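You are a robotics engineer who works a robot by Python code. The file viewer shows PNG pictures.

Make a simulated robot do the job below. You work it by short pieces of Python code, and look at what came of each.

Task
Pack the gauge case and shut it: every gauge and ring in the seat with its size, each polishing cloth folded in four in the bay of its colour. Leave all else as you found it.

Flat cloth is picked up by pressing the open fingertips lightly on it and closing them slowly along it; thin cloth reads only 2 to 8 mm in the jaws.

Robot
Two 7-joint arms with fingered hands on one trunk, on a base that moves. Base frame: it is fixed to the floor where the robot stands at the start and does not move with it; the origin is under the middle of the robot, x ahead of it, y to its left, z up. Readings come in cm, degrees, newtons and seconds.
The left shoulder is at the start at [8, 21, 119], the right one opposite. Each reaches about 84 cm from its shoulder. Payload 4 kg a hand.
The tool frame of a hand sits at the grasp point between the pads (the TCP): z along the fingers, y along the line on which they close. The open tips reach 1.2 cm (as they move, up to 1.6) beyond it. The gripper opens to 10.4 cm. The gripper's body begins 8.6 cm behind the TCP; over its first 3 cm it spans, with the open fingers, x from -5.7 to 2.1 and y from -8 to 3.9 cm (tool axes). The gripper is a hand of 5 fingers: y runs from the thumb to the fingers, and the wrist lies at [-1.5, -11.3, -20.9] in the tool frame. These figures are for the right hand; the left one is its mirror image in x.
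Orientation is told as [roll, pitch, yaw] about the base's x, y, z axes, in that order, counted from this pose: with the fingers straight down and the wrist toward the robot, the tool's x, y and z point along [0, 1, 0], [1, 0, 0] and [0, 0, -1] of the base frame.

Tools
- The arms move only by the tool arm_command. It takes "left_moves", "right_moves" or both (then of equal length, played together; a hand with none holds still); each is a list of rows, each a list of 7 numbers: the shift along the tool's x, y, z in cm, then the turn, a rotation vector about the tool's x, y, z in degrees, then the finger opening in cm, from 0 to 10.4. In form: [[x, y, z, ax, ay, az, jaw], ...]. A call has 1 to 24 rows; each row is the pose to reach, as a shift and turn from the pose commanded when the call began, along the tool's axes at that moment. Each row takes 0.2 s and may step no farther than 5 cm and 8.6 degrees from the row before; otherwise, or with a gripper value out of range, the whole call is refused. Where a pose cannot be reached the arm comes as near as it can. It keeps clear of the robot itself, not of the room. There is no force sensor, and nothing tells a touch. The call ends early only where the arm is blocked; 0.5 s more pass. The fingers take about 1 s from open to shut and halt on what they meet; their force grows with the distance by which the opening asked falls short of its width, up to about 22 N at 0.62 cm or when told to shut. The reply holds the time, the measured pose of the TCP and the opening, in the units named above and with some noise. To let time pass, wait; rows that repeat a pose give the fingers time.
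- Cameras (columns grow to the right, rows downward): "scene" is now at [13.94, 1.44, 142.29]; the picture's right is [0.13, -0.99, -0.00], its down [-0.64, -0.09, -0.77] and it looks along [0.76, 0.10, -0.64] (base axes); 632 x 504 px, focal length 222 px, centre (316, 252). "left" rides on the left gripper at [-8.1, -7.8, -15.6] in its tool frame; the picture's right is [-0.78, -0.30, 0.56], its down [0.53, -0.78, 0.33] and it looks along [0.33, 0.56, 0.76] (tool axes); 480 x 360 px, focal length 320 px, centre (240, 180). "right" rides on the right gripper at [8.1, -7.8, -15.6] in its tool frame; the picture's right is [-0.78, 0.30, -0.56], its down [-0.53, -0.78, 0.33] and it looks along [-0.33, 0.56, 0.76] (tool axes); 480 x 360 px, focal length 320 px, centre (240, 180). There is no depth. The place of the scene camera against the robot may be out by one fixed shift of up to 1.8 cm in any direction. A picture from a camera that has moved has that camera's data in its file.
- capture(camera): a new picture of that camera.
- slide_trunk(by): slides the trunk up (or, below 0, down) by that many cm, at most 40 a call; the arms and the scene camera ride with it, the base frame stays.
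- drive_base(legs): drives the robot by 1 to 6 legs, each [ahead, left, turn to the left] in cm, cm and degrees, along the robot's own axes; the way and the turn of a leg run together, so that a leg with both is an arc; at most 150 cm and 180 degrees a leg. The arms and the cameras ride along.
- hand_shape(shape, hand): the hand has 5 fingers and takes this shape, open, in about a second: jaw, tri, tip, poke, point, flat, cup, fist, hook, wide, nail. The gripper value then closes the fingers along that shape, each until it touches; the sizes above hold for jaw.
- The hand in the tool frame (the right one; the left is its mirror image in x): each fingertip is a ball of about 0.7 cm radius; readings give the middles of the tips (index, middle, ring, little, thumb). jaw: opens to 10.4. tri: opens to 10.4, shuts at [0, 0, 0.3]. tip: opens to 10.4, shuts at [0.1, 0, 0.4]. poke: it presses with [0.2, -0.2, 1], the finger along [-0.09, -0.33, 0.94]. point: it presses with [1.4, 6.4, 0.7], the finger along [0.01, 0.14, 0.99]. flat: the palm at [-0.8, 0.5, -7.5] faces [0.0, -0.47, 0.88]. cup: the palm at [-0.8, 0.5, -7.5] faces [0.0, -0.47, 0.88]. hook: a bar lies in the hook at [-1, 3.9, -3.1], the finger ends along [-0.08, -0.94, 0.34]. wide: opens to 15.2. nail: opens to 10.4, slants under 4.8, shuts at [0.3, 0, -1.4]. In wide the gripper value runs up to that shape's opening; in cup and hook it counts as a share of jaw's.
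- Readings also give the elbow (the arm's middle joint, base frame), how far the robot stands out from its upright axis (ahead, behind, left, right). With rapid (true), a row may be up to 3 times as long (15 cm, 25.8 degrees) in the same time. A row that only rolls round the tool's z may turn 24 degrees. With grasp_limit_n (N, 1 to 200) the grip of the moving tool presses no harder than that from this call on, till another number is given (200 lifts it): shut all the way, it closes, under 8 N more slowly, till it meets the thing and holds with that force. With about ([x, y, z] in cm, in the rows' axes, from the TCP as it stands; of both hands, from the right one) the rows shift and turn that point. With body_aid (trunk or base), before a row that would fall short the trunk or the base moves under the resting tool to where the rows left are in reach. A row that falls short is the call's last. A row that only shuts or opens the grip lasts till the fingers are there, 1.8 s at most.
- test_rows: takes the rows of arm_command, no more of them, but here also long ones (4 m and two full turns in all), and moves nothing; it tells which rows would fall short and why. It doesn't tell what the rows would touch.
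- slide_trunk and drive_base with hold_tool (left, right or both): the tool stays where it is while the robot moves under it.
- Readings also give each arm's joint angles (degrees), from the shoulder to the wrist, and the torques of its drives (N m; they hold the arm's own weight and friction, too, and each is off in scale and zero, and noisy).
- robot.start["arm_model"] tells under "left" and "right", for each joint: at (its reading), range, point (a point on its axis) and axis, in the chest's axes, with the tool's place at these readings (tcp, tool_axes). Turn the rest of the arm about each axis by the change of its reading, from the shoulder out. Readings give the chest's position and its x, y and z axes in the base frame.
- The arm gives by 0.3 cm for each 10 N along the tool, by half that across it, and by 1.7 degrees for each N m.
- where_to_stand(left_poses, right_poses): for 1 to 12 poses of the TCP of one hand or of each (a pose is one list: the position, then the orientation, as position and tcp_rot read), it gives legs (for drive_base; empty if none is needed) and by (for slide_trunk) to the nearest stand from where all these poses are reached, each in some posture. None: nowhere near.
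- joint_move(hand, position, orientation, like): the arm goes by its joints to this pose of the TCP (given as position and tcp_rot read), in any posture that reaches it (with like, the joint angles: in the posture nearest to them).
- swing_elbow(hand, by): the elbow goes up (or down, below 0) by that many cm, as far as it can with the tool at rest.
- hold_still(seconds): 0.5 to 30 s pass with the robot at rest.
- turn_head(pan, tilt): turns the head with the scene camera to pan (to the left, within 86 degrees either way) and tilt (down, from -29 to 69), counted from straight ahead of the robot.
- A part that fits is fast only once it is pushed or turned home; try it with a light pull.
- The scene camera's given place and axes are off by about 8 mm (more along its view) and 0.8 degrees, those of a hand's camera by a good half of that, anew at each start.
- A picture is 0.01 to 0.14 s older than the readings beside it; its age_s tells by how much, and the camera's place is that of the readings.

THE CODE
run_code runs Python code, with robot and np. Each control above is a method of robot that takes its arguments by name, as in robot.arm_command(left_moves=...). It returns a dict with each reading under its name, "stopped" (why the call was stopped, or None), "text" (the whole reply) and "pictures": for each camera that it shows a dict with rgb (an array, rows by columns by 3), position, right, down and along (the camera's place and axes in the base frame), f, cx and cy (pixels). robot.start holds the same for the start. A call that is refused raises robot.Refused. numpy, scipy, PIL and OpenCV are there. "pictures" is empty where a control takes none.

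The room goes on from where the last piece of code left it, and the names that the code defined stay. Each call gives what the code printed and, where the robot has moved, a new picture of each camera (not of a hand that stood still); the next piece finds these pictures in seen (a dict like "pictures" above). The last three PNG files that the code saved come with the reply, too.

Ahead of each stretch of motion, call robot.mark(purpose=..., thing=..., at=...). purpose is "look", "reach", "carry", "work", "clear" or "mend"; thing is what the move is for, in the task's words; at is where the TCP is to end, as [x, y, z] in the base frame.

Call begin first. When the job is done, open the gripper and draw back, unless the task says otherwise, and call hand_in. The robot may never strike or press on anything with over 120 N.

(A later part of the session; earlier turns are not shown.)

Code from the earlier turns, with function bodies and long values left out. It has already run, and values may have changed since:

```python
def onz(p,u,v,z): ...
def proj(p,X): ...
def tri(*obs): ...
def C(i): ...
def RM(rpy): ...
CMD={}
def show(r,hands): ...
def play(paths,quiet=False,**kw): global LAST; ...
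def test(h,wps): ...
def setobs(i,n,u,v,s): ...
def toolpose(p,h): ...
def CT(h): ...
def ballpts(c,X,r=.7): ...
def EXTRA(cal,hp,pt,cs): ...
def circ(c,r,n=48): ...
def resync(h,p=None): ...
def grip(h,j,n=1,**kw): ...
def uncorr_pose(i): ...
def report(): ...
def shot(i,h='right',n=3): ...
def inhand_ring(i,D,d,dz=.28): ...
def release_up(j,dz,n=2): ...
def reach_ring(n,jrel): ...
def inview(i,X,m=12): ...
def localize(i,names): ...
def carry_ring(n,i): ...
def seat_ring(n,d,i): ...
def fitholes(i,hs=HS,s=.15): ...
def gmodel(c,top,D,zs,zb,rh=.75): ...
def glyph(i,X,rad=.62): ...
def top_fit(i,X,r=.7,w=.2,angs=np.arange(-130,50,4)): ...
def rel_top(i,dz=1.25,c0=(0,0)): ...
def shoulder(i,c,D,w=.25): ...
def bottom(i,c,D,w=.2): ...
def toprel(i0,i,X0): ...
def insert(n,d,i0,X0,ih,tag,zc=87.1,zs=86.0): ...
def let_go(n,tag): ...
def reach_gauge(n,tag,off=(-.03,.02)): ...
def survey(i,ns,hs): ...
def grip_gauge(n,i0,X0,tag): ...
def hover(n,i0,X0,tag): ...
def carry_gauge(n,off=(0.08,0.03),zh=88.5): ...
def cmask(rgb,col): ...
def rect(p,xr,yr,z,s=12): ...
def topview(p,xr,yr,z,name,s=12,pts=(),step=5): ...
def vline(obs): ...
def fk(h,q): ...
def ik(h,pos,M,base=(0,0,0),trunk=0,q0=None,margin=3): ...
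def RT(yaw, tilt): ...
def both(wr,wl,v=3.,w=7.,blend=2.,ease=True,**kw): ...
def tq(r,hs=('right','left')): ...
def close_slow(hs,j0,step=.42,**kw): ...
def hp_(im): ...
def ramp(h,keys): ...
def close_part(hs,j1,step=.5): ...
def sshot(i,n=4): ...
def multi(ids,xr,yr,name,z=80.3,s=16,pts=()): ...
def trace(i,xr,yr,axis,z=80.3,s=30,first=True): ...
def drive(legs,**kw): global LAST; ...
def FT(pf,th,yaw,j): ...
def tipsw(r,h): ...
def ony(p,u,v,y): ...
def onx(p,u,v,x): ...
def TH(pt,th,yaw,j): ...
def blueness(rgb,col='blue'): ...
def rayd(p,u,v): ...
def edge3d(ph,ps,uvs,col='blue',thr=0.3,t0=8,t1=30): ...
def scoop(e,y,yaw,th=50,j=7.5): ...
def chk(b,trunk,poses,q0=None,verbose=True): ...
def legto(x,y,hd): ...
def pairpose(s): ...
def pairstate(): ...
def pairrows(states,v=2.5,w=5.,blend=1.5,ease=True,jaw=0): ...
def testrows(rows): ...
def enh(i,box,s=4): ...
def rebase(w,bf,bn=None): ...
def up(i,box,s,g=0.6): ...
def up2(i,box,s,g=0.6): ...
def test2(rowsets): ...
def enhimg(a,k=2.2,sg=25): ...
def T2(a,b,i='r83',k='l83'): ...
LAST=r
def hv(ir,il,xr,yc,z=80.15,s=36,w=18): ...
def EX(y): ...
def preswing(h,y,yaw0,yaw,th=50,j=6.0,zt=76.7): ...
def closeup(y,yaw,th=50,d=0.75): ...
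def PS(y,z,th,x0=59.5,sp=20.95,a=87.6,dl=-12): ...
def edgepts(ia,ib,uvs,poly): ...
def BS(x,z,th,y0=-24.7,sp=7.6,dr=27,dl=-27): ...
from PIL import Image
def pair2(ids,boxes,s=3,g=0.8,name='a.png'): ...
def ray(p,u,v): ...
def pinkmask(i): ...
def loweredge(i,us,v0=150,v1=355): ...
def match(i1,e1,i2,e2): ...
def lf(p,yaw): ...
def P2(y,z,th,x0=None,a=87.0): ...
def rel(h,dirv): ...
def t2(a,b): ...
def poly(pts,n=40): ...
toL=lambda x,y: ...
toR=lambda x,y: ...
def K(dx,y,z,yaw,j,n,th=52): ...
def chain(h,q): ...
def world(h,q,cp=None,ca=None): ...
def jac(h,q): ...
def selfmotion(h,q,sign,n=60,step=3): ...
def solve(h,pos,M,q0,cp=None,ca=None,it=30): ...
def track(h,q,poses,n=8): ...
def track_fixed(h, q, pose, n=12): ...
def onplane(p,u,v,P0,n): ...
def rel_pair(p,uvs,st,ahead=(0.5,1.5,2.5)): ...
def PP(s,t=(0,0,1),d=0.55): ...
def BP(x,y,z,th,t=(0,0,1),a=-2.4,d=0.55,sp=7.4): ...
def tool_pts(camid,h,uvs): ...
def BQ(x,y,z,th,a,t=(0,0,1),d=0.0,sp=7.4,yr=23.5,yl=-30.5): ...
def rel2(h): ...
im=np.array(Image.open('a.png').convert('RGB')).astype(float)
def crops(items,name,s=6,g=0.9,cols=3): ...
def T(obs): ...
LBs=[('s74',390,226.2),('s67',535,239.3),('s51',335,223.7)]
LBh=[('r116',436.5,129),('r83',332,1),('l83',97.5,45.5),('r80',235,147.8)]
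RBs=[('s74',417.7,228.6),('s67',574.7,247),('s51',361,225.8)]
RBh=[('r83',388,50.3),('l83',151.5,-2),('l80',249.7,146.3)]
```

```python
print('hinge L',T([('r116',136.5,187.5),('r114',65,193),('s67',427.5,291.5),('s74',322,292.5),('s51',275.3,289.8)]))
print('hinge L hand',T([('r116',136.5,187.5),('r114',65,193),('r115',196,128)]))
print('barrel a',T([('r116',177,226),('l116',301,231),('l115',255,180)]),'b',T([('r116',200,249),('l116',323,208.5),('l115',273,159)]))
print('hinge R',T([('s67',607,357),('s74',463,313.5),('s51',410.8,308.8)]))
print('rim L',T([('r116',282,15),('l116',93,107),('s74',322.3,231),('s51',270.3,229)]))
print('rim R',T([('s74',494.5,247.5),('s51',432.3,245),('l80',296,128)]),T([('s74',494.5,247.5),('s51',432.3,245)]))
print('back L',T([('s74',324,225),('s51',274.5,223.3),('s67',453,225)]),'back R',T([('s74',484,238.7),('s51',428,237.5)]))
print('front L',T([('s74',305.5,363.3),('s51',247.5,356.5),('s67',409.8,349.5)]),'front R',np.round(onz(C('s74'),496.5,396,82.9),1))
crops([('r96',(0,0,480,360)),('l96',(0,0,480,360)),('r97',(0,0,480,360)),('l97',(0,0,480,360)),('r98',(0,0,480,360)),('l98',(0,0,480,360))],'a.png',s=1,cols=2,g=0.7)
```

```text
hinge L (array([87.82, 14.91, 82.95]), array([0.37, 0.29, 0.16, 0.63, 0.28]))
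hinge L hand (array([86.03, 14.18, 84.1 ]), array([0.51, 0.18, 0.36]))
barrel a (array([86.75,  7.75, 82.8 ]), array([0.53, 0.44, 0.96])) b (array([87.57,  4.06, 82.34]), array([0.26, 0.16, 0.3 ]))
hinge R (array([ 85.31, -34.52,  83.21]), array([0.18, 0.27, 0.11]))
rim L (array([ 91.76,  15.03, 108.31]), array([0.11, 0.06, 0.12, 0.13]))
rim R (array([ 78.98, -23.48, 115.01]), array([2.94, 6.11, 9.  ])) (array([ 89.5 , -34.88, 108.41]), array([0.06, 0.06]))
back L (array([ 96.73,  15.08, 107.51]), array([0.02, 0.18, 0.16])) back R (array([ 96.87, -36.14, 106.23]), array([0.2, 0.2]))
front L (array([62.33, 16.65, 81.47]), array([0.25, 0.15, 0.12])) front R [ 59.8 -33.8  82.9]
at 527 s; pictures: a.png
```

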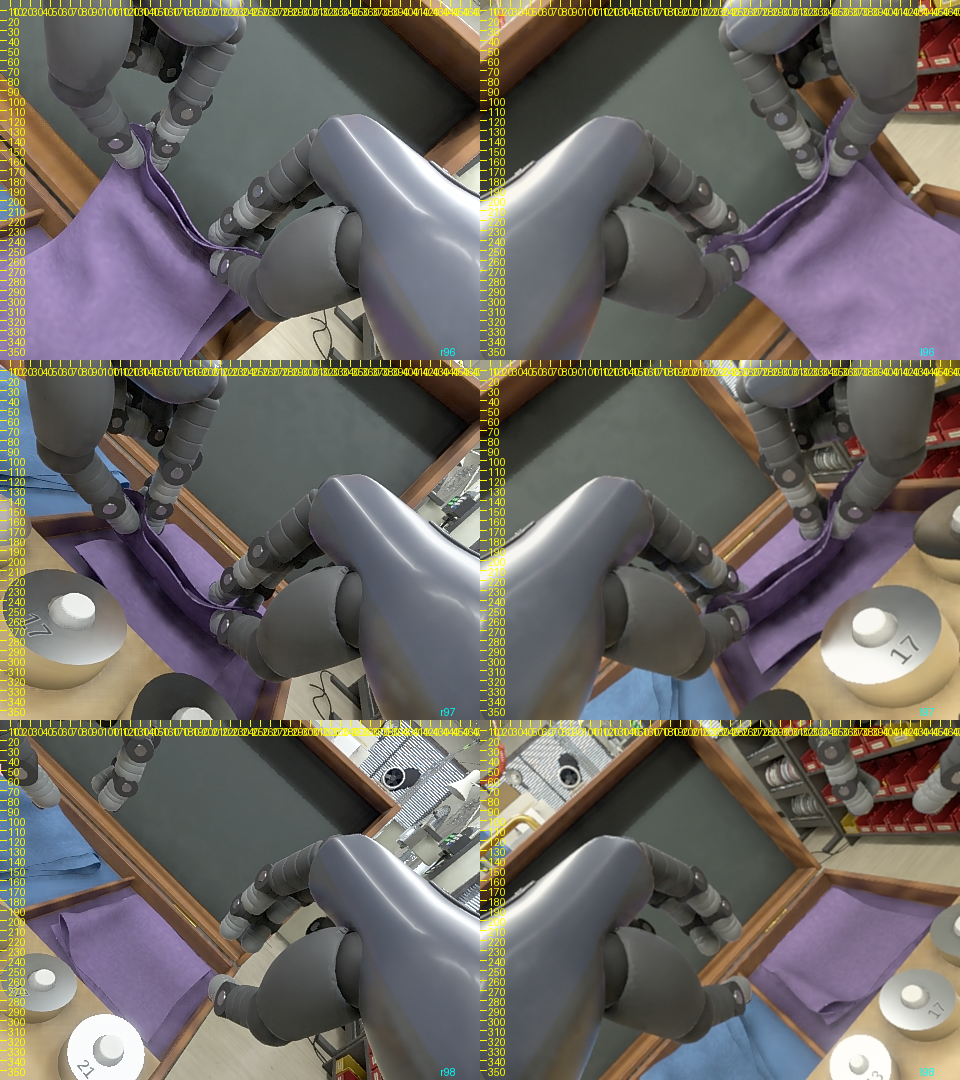

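```python
PSI=-2.6; H=np.array([86.4,-9.65,83.0]); fwd=np.array([np.cos(np.radians(PSI)),np.sin(np.radians(PSI)),0]); UB,WB=28.64,2.9
A0=np.degrees(np.arctan2(27.75,-7.65))-np.degrees(np.arctan2(WB,UB)); print(A0)
def barpos(al):
    a=np.radians(al); return H+fwd*(-UB*np.cos(a)+WB*np.sin(a))+np.array([0,0,UB*np.sin(a)+WB*np.cos(a)])
def lidpose(al,th,j,depth=0.3):
    M=RM([0,-th,PSI]); return (barpos(al)+M[:,2]*depth,M,j)
print(barpos(A0),barpos(0))
def thof(al,t0=20,t1=54): return t0+(t1-t0)*(A0-al)/A0
appr=[((77,-3,109),[0,-30,12],3.2),((87.5,-9.2,117.0),[0,-22,0],3.2),lidpose(A0,20,3.2,-4.0),lidpose(A0,20,3.2)]
arc=[lidpose(a,thof(a),0) for a in np.linspace(A0,0,11)[1:]]
out=[lidpose(0,54,2.8,-5)]
print(test('right',appr+arc+out))
for q in track('right',LAST['right_joint angles'],[(w[0],w[1]) for w in appr+arc+out],n=4): print(np.round(q,0),np.round(world('right',q)[2][3],0))
print(test('left',[((55,30,102),[0,-20,-10],2.2)]))
print(LAST['stands out'])
```

```text
99.63034554026152
[ 94.04 -10.   110.75] [57.79 -8.35 85.9 ]
every row is in reach
right fingertips at the last pose, as now bent (base frame): [[55.1, -7.3, 90.1], [55.0, -9.1, 90.1], [48.7, -10.4, 91.5], [48.0, -11.5, 91.8], [52.8, -8.1, 87.1]]
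[-28.  32.  26. 111.   0. -75. -15.] [40. -5. 98.]
[-17.  63.  23.  82. -16. -81. -12.] [ 52.  -4. 109.]
[-15.  67.  23.  66. -18. -72.  -8.] [ 53.  -5. 110.]
[-14.  64.  24.  63. -17. -65.  -8.] [ 52.  -5. 109.]
[-18.  55.  24.  80. -16. -71.  -9.] [ 50.  -4. 105.]
[-21.  47.  25.  95. -14. -74.  -9.] [ 46.  -4. 102.]
[-25.  37.  26. 108. -12. -74.  -8.] [42. -5. 99.]
[-29.  24.  27. 120. -10. -70.  -4.] [36. -6. 96.]
[-34.   8.  27. 128. -11. -61.   4.] [ 29. -10.  94.]
[-37. -12.  24. 132. -20. -47.  22.] [ 21. -16.  95.]
[-31. -27.  12. 130. -43. -33.  47.] [ 14. -20.  98.]
[-14. -36.  -2. 123. -82. -19.  82.] [  9. -17. 101.]
[ -26.  -39.    1.  112. -114.  -30.  119.] [  9. -21. 102.]
[ -34.  -37.    2.   99. -124.  -44.  134.] [ 11. -23. 101.]
[ -33.  -46.   -4.  107. -124.  -47.  131.] [  8. -25. 104.]
left hand would fall short: row 1 (row 1: the arm would meet the robot's body; short by 2.9 cm and 3.0 degrees; the last pose is in reach with the trunk moved by 5.0 cm; with body_aid the robot looks for a place from which the rows are in reach)
left fingertips at the last pose, as now bent (base frame): [[56.6, 28.9, 102.3], [56.9, 30.7, 102.3], [52.8, 33.0, 107.1], [52.7, 34.2, 107.6], [53.3, 30.4, 101.1]]
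[56.0, 27.0, 28.3, 30.0]
at 527 s; pictures: scene
```

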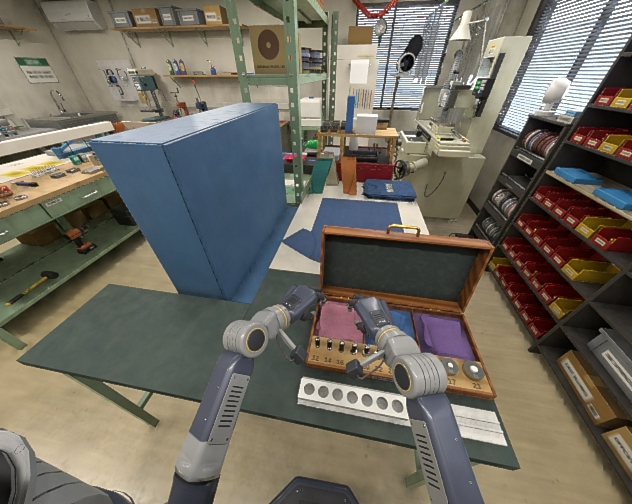

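```python
wl=[((68,24,99),[0,-28,-20],2.2),((64,33,100),[0,-22,-10],2.2)]
print(test('left',wl).split('\n')[0])
assert 'every row' in test('left',wl)
robot.mark(purpose="reach", thing="gauge case lid handle", at=list(np.round(appr[3][0],1)))
r=both(appr[:3],wl,v=3.2,w=6,blend=2.5)
shot('r117','right',2);sshot('s75',3)
p=C('r117')
LBp=np.array([94.22,-5.93,110.38]); RBp=np.array([93.8,-14.08,110.44])
print(proj(p,LBp),proj(p,RBp),proj(p,barpos(A0)))
crops([('r117',(120,140,360,340))],'a.png',s=5,cols=1,g=0.8)
```

```text
every row is in reach
right [92.53, -9.88, 114.59] [-0.3, -20.3, -2.6] w 3.0 | cmd [ 92.68  -9.93 114.51] [  0.  -20.   -2.6] q [-15.6, 66.4, 24.1, 68.4, -18.9, -72.4, -9.2]
left [63.9, 33.03, 100.05] [0.2, -22.0, -10.3] w 2.1 | cmd [ 64.  33. 100.] [  0. -22. -10.] q [7.8, 1.9, 16.0, 129.9, 28.7, -79.0, -25.5]
r117 cam-cmd [-0.02 -0.02  0.21] read-cmd [-0.15  0.05  0.08] [ -0.33 -20.32  -2.44]
[145.68 224.08] [243.54 279.36] [200.41 250.7 ]
at 532 s; pictures: scene, right, left, a.png
```

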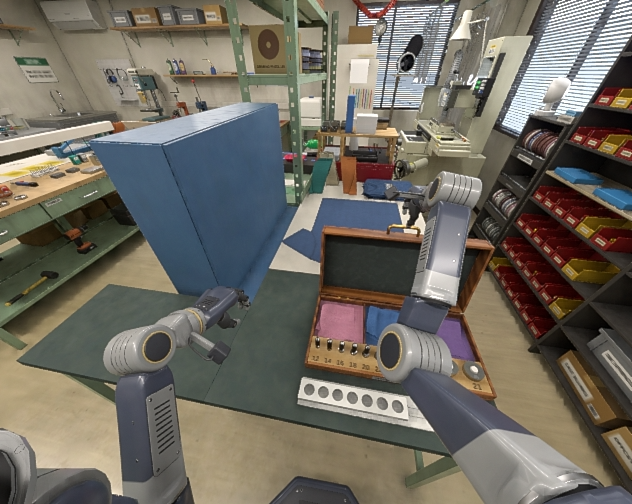

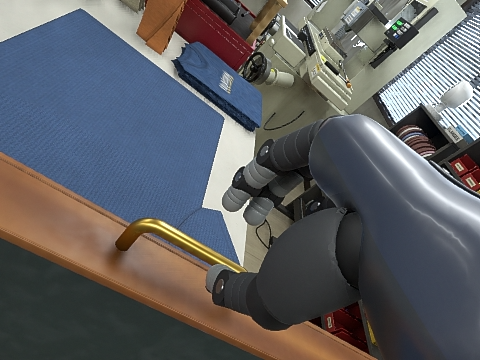

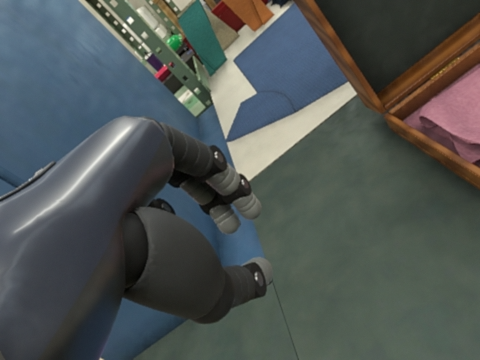

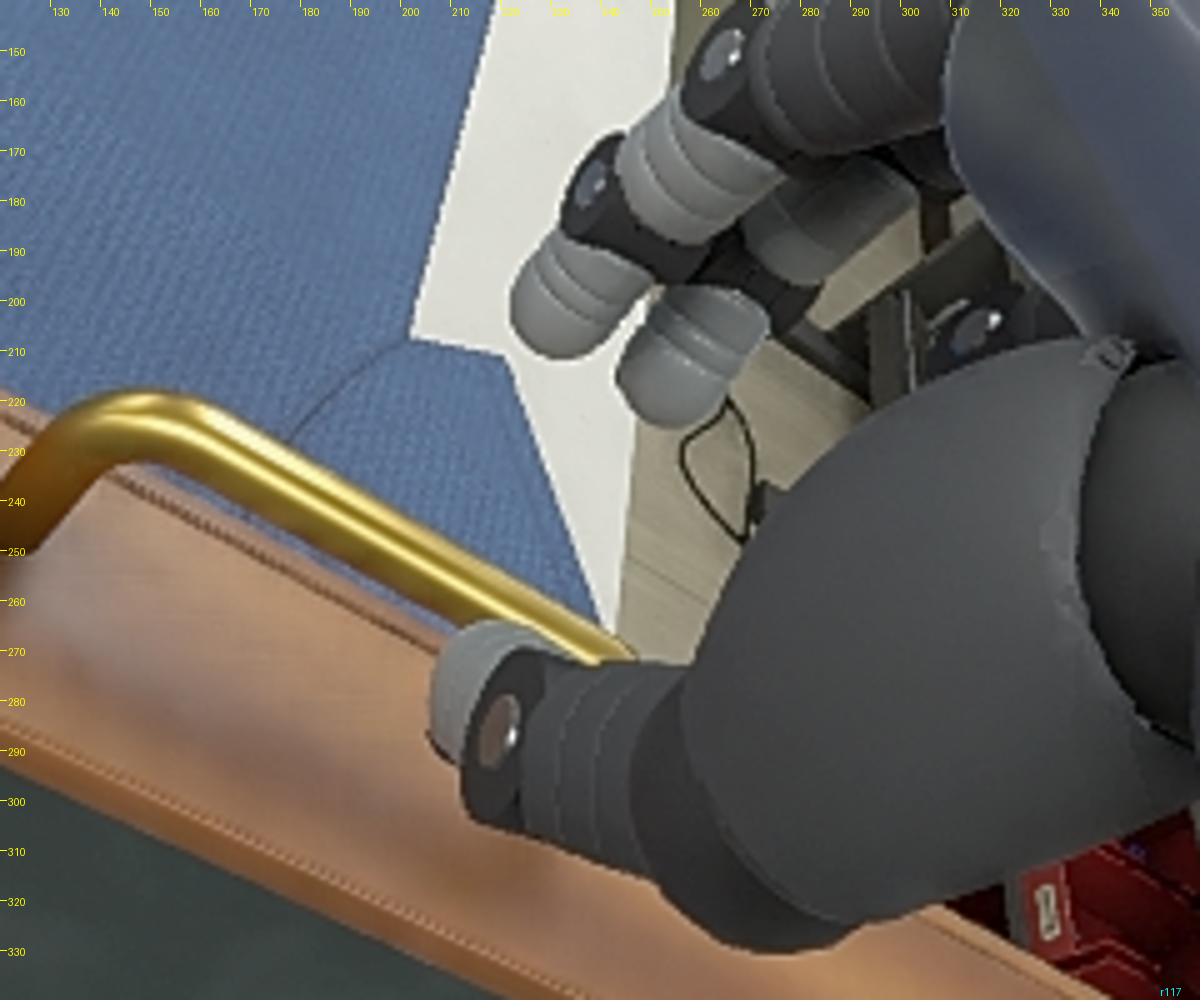

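```python
robot.mark(purpose="reach", thing="gauge case lid handle", at=list(np.round(appr[3][0],1)))
pg,Mg,_=lidpose(A0,20,3.2,0.35)
r=play({'right':ramp('right',[(pg,Mg,3.2,3),(pg,Mg,1.6,1),(pg,Mg,0,2),(None,None,0,1)])},grasp_limit_n=16)
shot('r118','right',2)
print(r['right_fingertips']); print(tipsw(r,'right'))
crops([('r118',(120,140,360,340))],'a.png',s=5,cols=1,g=0.8)
```

```text
right [93.95, -10.01, 110.46] [-0.1, -20.2, -2.7] w 1.02 | cmd [ 94.16 -10.   110.42] [  0.  -20.   -2.6] q [-15.0, 62.9, 24.6, 65.0, -17.7, -65.9, -8.5]
r118 cam-cmd [-0.15  0.02 -0.02] read-cmd [-0.21 -0.01  0.04] [ -0.24 -20.24  -2.57]
[[0.93, 0.95, 0.33], [-0.9, 1.01, 0.14], [-2.38, -0.69, -6.35], [-3.64, -0.76, -6.75], [-0.03, -0.96, 0.29]]
[[ 95.    -9.13 110.48]
 [ 94.9  -10.96 110.68]
 [ 93.15 -10.   109.86]]
at 535 s; pictures: scene, right, a.png
```

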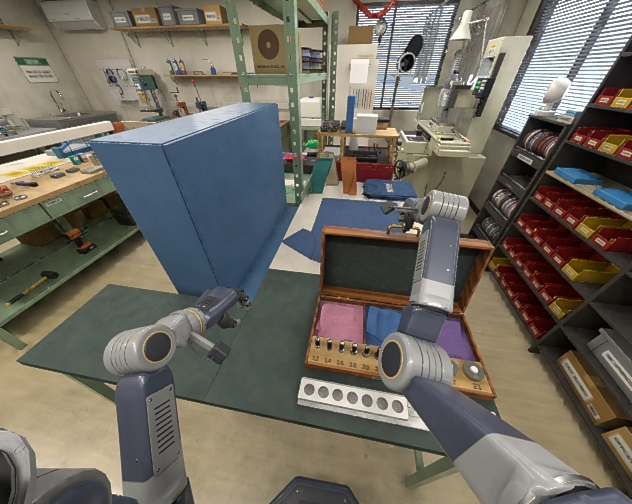

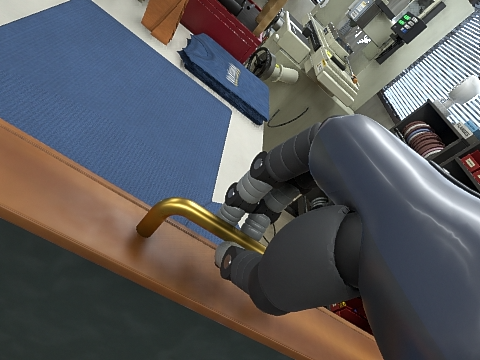

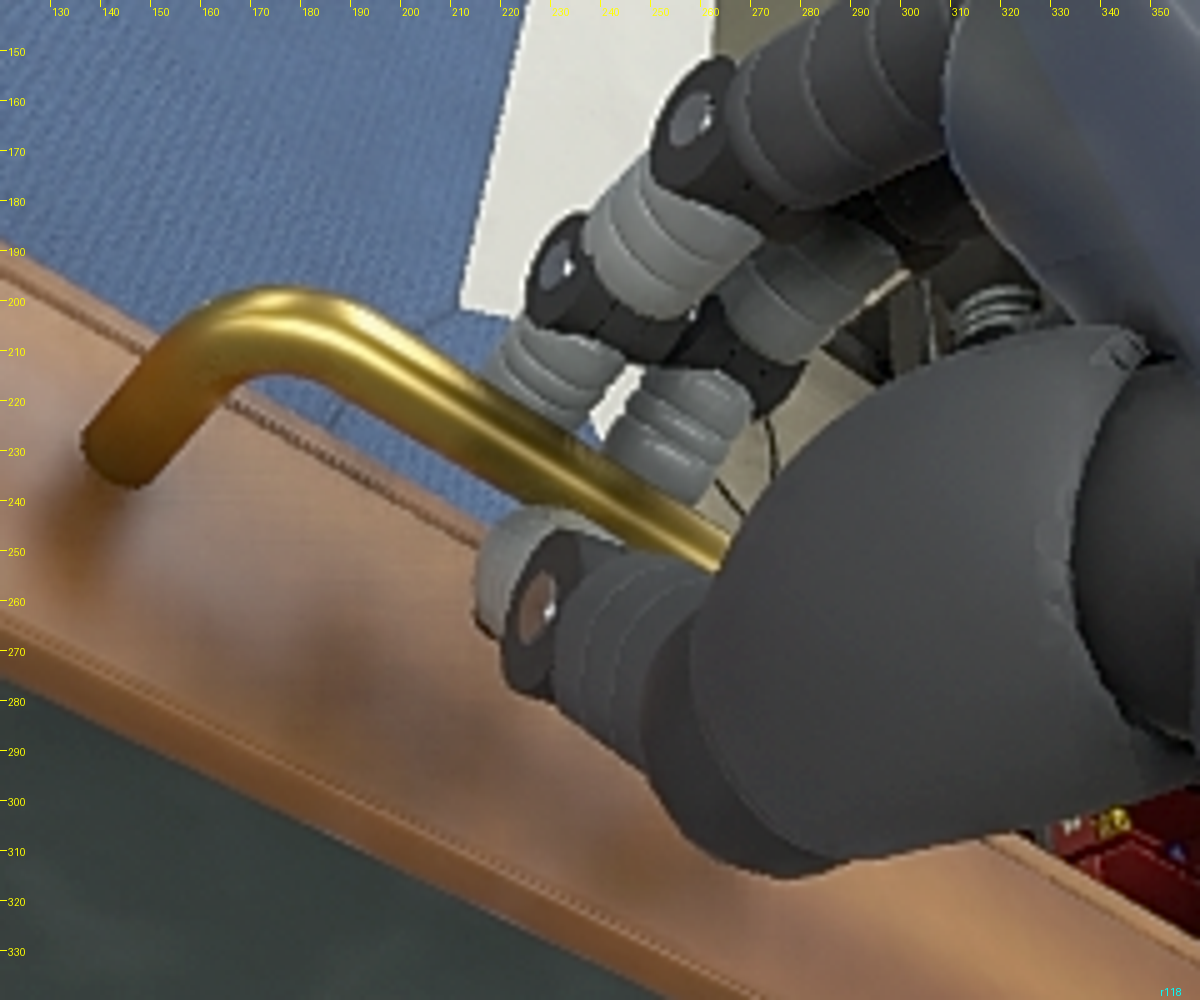

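```python
def arcrows(a0,a1,n,e0=3,e1=3):
    w=np.ones(n)
    for k in range(e0): w[k]=(k+1)/(e0+1)
    for k in range(e1): w[n-1-k]=min(w[n-1-k],(k+1)/(e1+1))
    s=np.cumsum(w)/w.sum()
    return [lidpose(a0+(a1-a0)*t,thof(a0+(a1-a0)*t),0,0.35) for t in s]
ex=ramp('right',[(CMD['right'][0],CMD['right'][1],0,1)]); print(type(ex),ex[0])
rows=arcrows(A0,12,24)
rows=ramp('right',[(p,M,j,1) for p,M,j in rows])
t=test2({'right':rows}); print(t)
assert all('every row' in s for s in t)
robot.mark(purpose="work", thing="gauge case lid", at=list(np.round(lidpose(0,54,0,0.35)[0],1)))
r=play({'right':rows})
shot('r119','right',2);sshot('s76',3)
print(r['right_fingertips'])
crops([('r119',(0,100,360,360))],'a.png',s=4,cols=1,g=0.7)
```

```text
<class 'list'> (array([ 94.16, -10.  , 110.42]), array([[ 0.05,  0.94,  0.34],
       [ 1.  , -0.04, -0.02],
       [ 0.  ,  0.34, -0.94]]), 0.0)
['every row is in reach']
right [59.35, -8.42, 91.38] [0.2, -49.3, -2.7] w 0.56 | cmd [59.28 -8.42 91.57] [ -0.  -49.9  -2.6] q [-25.1, -39.2, 1.2, 115.1, -109.0, -27.9, 114.0]
r119 cam-cmd [ 0.23 -0.05 -0.14] read-cmd [ 0.07 -0.   -0.19] [  0.01 -49.48  -2.46]
[[0.92, 0.82, 0.29], [-0.99, 0.81, 0.3], [-2.47, -0.41, -6.55], [-3.68, -0.44, -7.11], [0.02, -0.59, 0.12]]
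at 540 s; pictures: scene, right, a.png
```

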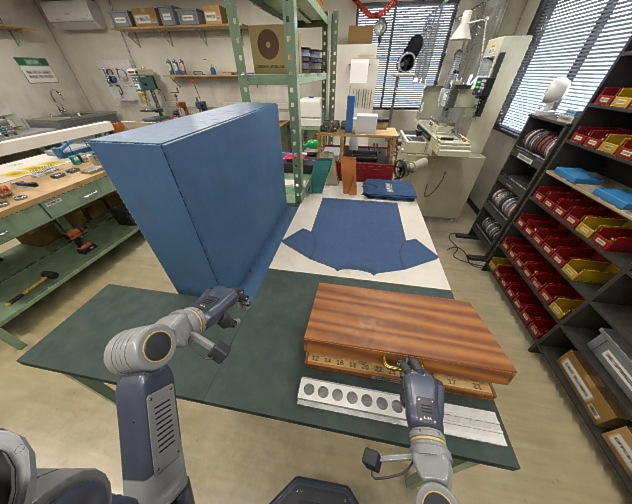

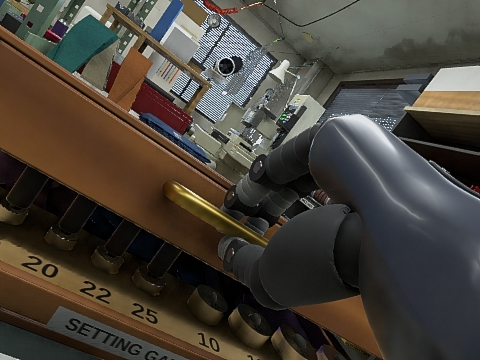

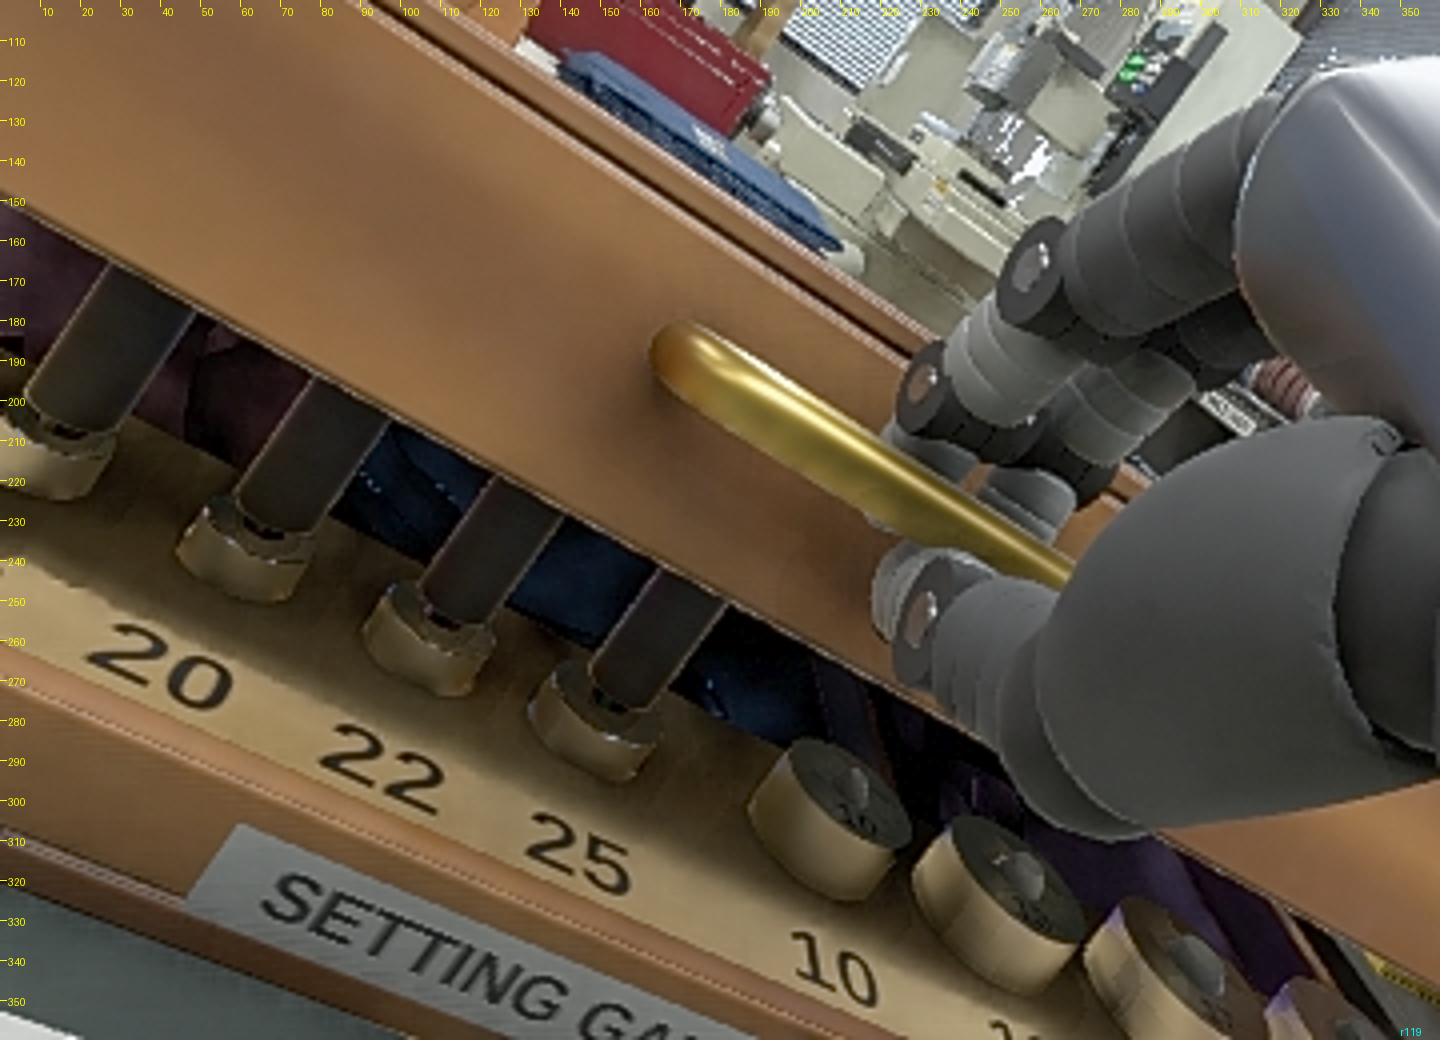

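```python
lat=np.array([-fwd[1],fwd[0],0])
def lidpt(al,u,w,s):
    a=np.radians(al); return H+fwd*(-u*np.cos(a)+w*np.sin(a))+np.array([0,0,u*np.sin(a)+w*np.cos(a)])+lat*s
p=C('r119')
for al in (11,11.5,12,12.5,13):
    print(al,'foot',np.round(proj(p,lidpt(al,25.8,2.95,4.55)),1),'bar',np.round(proj(p,lidpt(al,28.64,2.9,3.3)),1),np.round(proj(p,lidpt(al,28.64,2.9,0)),1),'rim',np.round(proj(p,lidpt(al,25.7,0,10)),1),np.round(proj(p,lidpt(al,25.7,0,0)),1))
print('wall top',np.round(proj(p,lidpt(0,25.7,-0.1,10)),1),np.round(proj(p,lidpt(0,25.7,-0.1,3)),1))
ps=C('s76')
print('scene rim corners',np.round(proj(ps,lidpt(12,25.7,0,25)),1),np.round(proj(ps,lidpt(12,25.7,0,-25)),1))
crops([('s76',(290,275,530,455))],'a.png',s=5,cols=1)
```

```text
11 foot [161.4 194.7] bar [186.9 215.5] [235.6 244.7] rim [ 43.  187.9] [196.4 270.4]
11.5 foot [163.5 191.5] bar [189.4 211.4] [237.8 240.8] rim [ 45.6 184.4] [198.3 267.3]
12 foot [165.5 188.3] bar [191.9 207.3] [240.  236.8] rim [ 48.1 180.9] [200.2 264.3]
12.5 foot [167.5 185.1] bar [194.3 203.2] [242.2 232.9] rim [ 50.6 177.4] [202.1 261.3]
13 foot [169.6 181.9] bar [196.8 199.2] [244.3 229. ] rim [ 53.1 173.9] [204.  258.2]
wall top [-10.9 265.7] [108.8 317.2]
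scene rim corners [304.4 351.2] [505.8 386.2]
at 540 s; pictures: a.png
```

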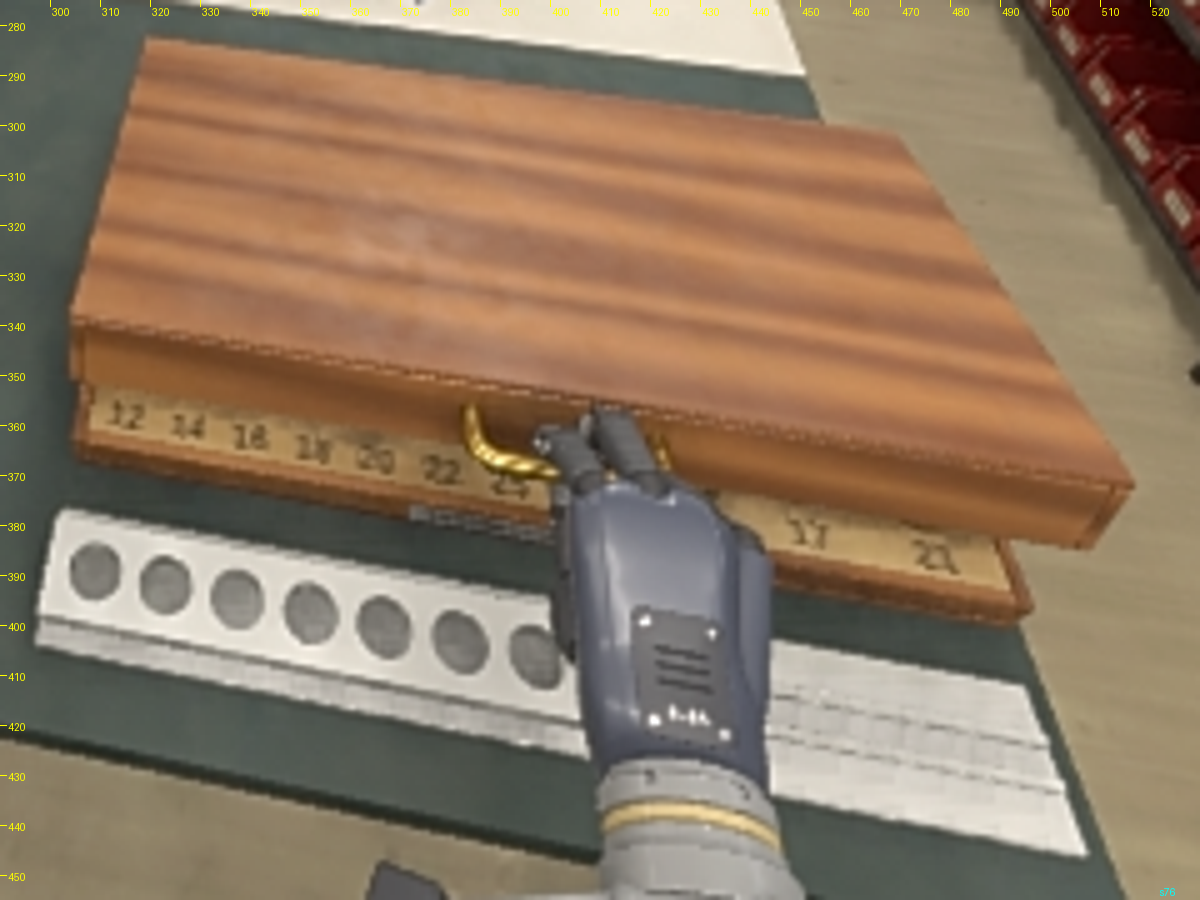

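```python
n=9; w=np.array([0.6,1,1.2,1.2,1.1,0.9,0.7,0.45,0.25]); s=np.cumsum(w)/w.sum()
rows=[lidpose(12+(-0.7-12)*t,49.9+2.1*t,0,0.35) for t in s]
rows=ramp('right',[(p,M,j,1) for p,M,j in rows])
t=test2({'right':rows}); print(t)
assert all('every row' in s_ for s_ in t)
robot.mark(purpose="work", thing="gauge case lid", at=list(np.round(rows[-1][0],1)))
r=play({'right':rows})
shot('r120','right',2);sshot('s77',3)
print(r['right_fingertips'])
crops([('r120',(0,100,360,360))],'a.png',s=4,cols=1,g=0.7)
```

```text
['every row is in reach']
right [58.18, -8.29, 85.46] [0.2, -51.7, -2.8] w 0.31 | cmd [58.03 -8.36 85.33] [ -0.  -52.   -2.6] q [-34.1, -37.5, 2.2, 100.7, -120.9, -41.5, 131.2]
r120 cam-cmd [0.16 0.02 0.04] read-cmd [0.15 0.07 0.13] [  0.1  -51.83  -2.75]
[[0.8, 0.81, 0.39], [-0.88, 0.73, 0.28], [-2.47, -0.41, -6.55], [-3.68, -0.44, -7.11], [0.05, -0.51, 0.09]]
at 542 s; pictures: scene, right, a.png
```

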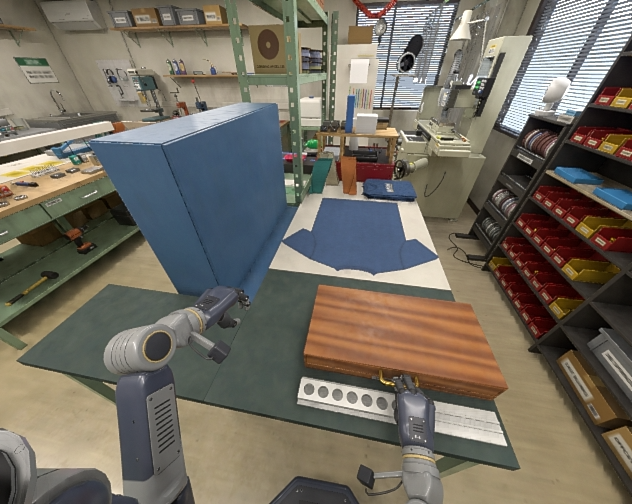

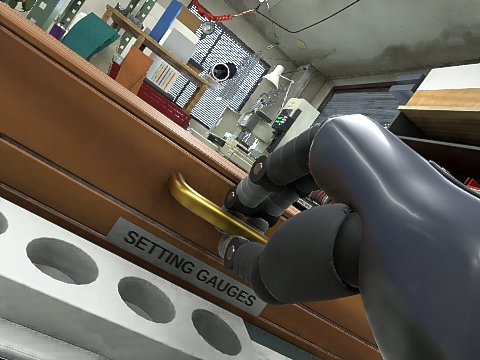

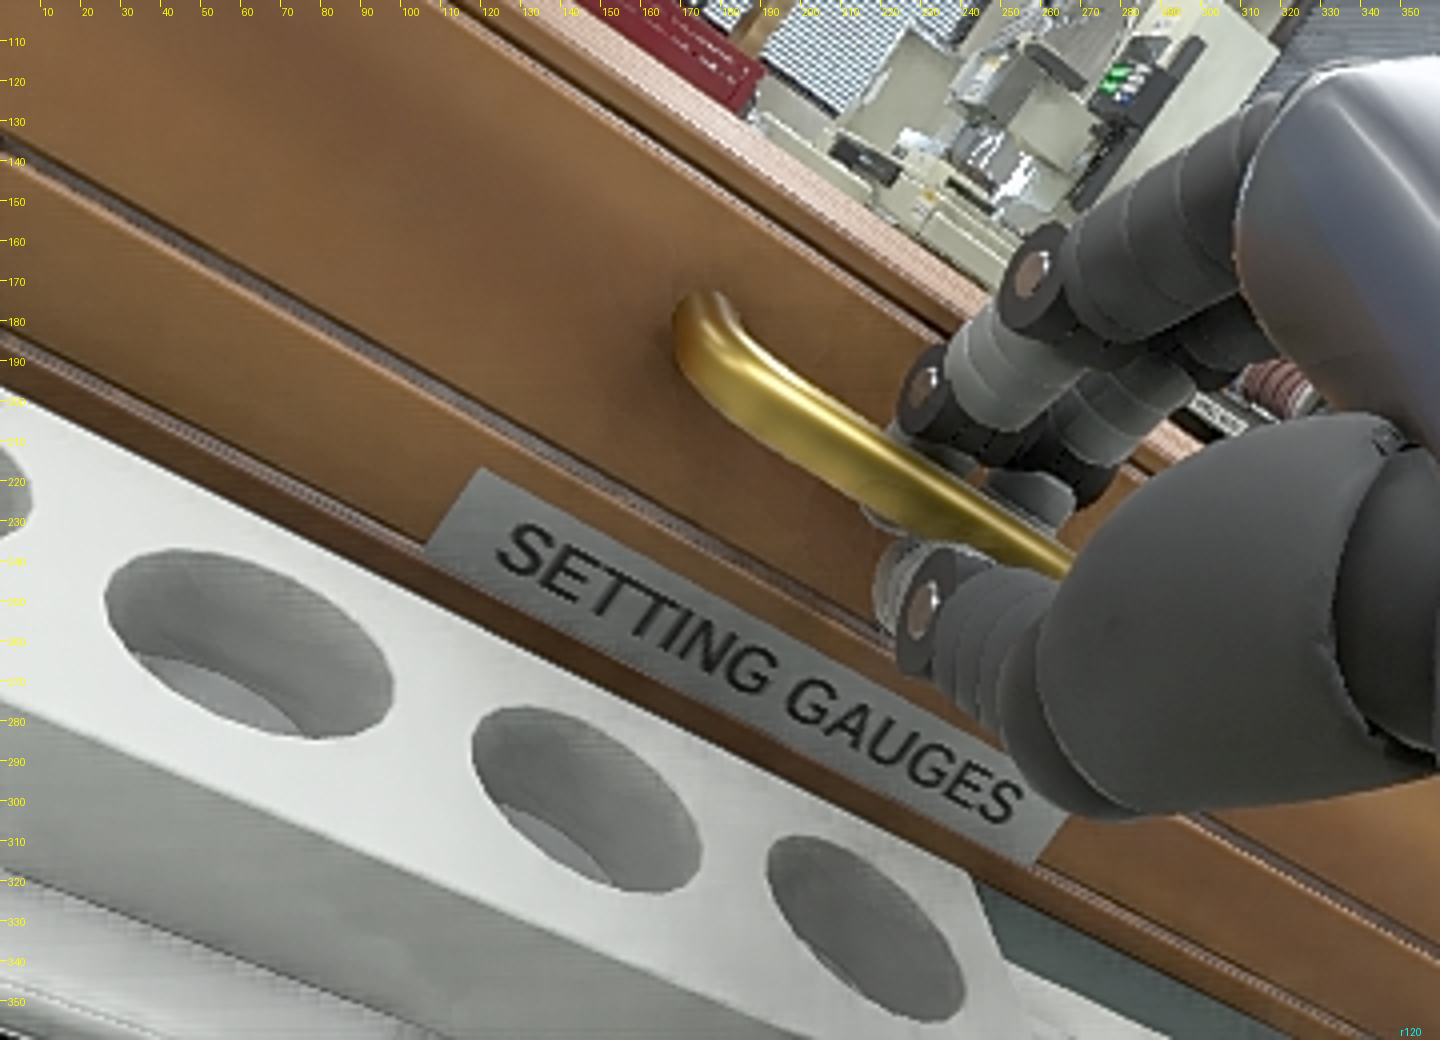

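```python
p0,M0,_=CMD['right']; p0=p0.copy(); M0=M0.copy(); zt=M0[:,2]
p1=p0-0.35*zt+[0,0,0.25]
keys=[(p0-0.2*zt+[0,0,0.15],M0,1.8,1),(p1,M0,2.6,2),(p1-3.5*zt,M0,2.8,3),(p1-8*zt+[0,-2,3.5],M0,3.2,4)]
rows=ramp('right',keys)
t=test2({'right':rows}); print(t, np.round(rows[-1][0],1))
if all('every row' in s_ for s_ in t):
    robot.mark(purpose="clear", thing="gauge case lid", at=list(np.round(rows[-1][0],1)))
    r=play({'right':rows})
    shot('r121','right',2);sshot('s78',4)
    crops([('r121',(0,100,360,360))],'a.png',s=4,cols=1,g=0.7)
    crops([('s78',(280,270,530,480))],'b.png',s=5,cols=1)
```

```text
['every row is in reach'] [ 51.5 -10.1  94.2]
right [51.33, -10.1, 94.22] [0.4, -52.1, -2.8] w 3.0 | cmd [ 51.46 -10.06  94.23] [ -0.  -52.   -2.6] q [-33.0, -58.0, -3.2, 121.8, -121.1, -44.7, 127.8]
r121 cam-cmd [-0.   -0.11  0.06] read-cmd [-0.13 -0.04 -0.01] [  0.2  -52.08  -2.72]
at 545 s; pictures: scene, right, a.png, b.png
```

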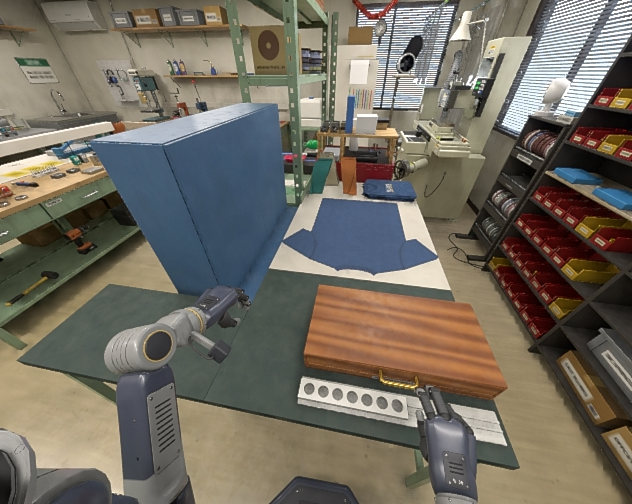

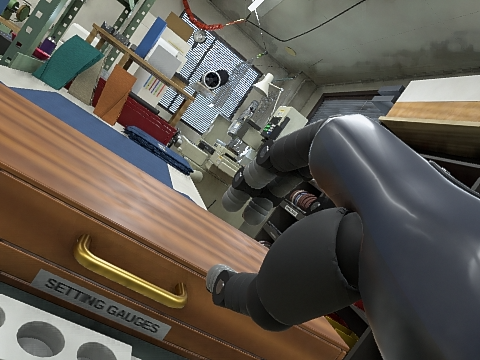

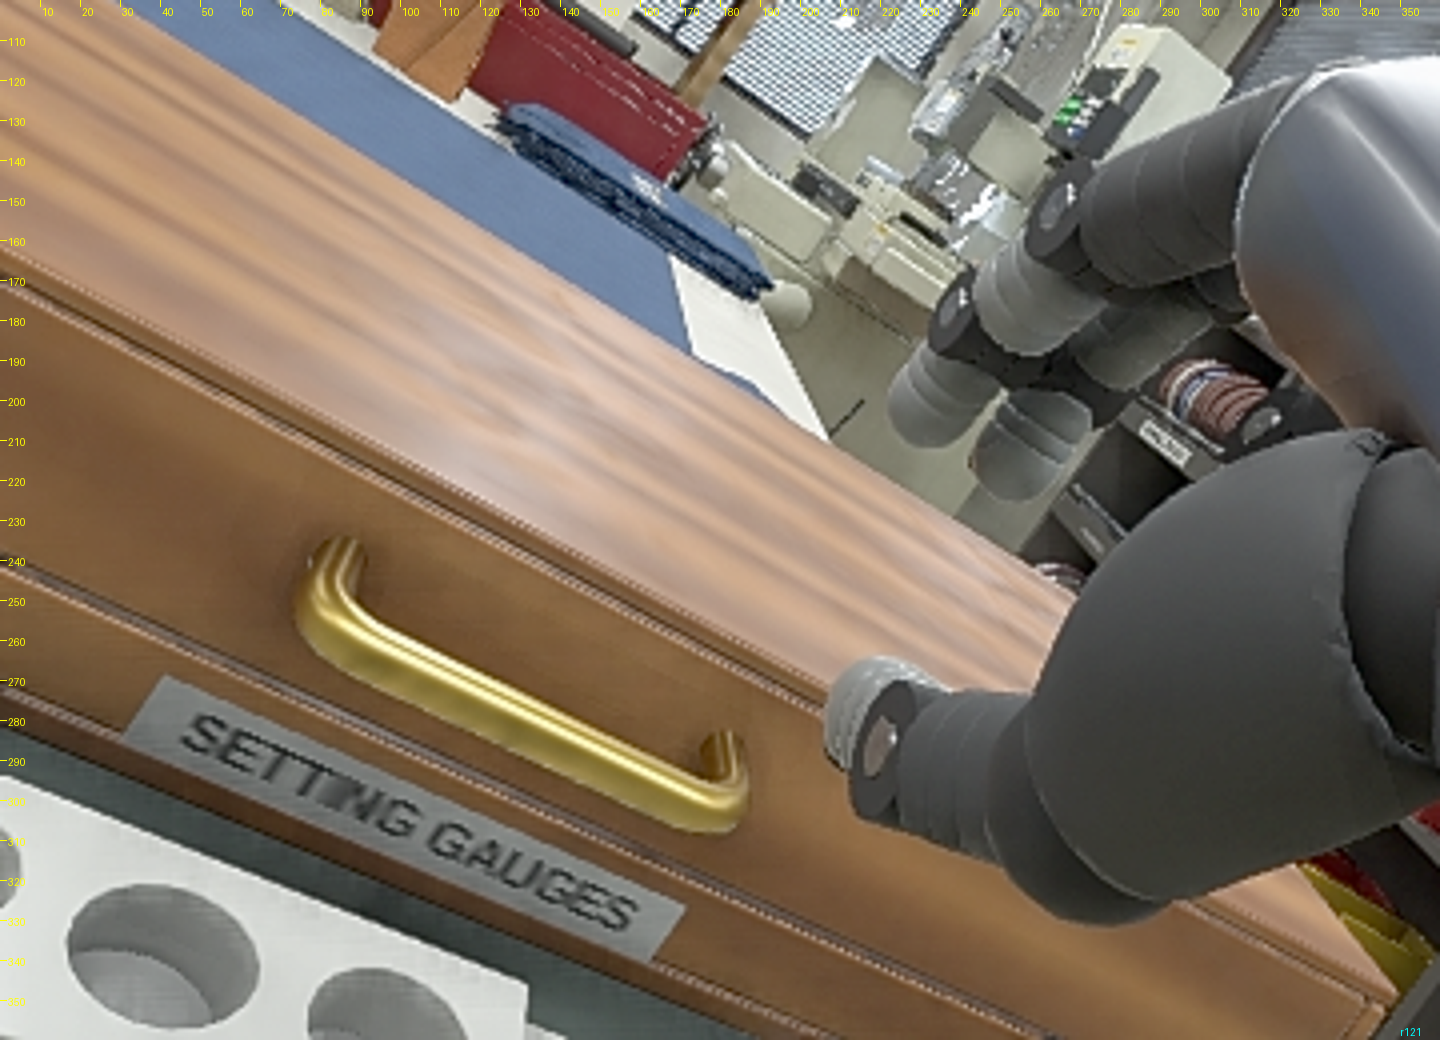

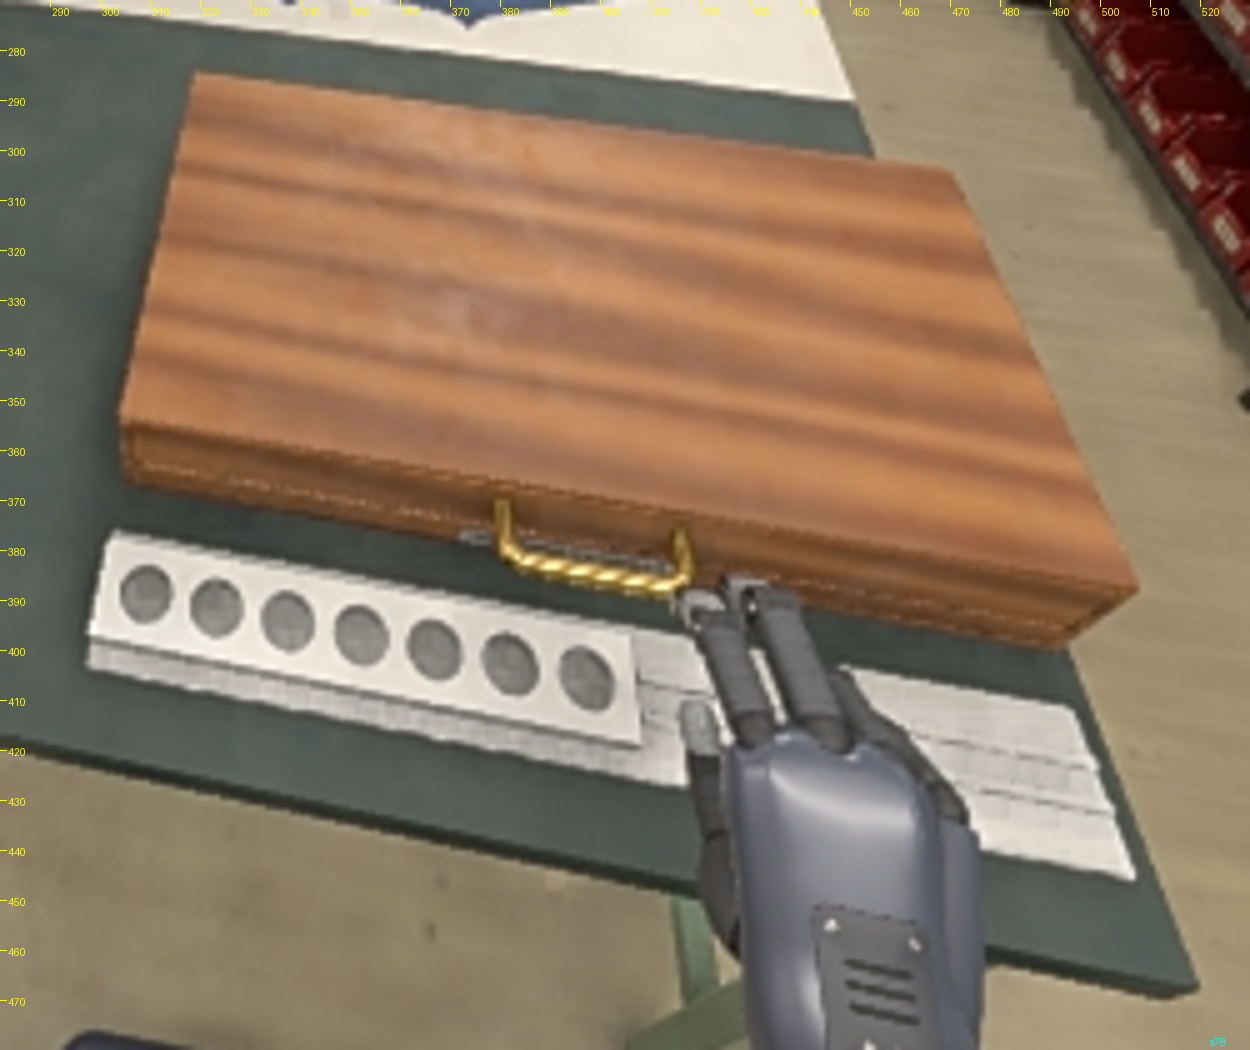

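```python
F0=lidpt(0,25.7,0,0)
p=C('r120')
for a,b in [((20,145),(20,150)),((100,188),(100,192.5)),((170,226.5),(170,230.5))]:
    A=onplane(p,*a,F0,fwd);B=onplane(p,*b,F0,fwd); print(np.round(A,2),'seam',round(A[2]-B[2],2))
p=C('s78')
for uv in [(303.7,353),(507.5,387.7)]: print('front top',np.round(onplane(p,*uv,F0+0.4*fwd,fwd),1))
for uv in [(319,284.3),(470,304)]: print('back top',np.round(onplane(p,*uv,H+0.4*fwd,fwd),1))
print(LAST['left_position'],LAST['left_grip_width'],LAST['right_position'],LAST['right_grip_width'])
```

```text
[61.28  3.71 83.15] seam 0.24
[61.07 -0.81 83.27] seam 0.23
[60.86 -5.53 83.34] seam 0.22
front top [62.3 16.7 87.4]
front top [ 60.  -34.1  87.8]
back top [87.9 15.5 87.7]
back top [ 85.6 -35.4  87.7]
[64.01, 32.98, 100.04] 2.1 [51.33, -10.1, 94.22] 3.0
at 545 s; pictures: none, as the robot has not moved
```

Request:
hand_in()

```text
Handed in.
```

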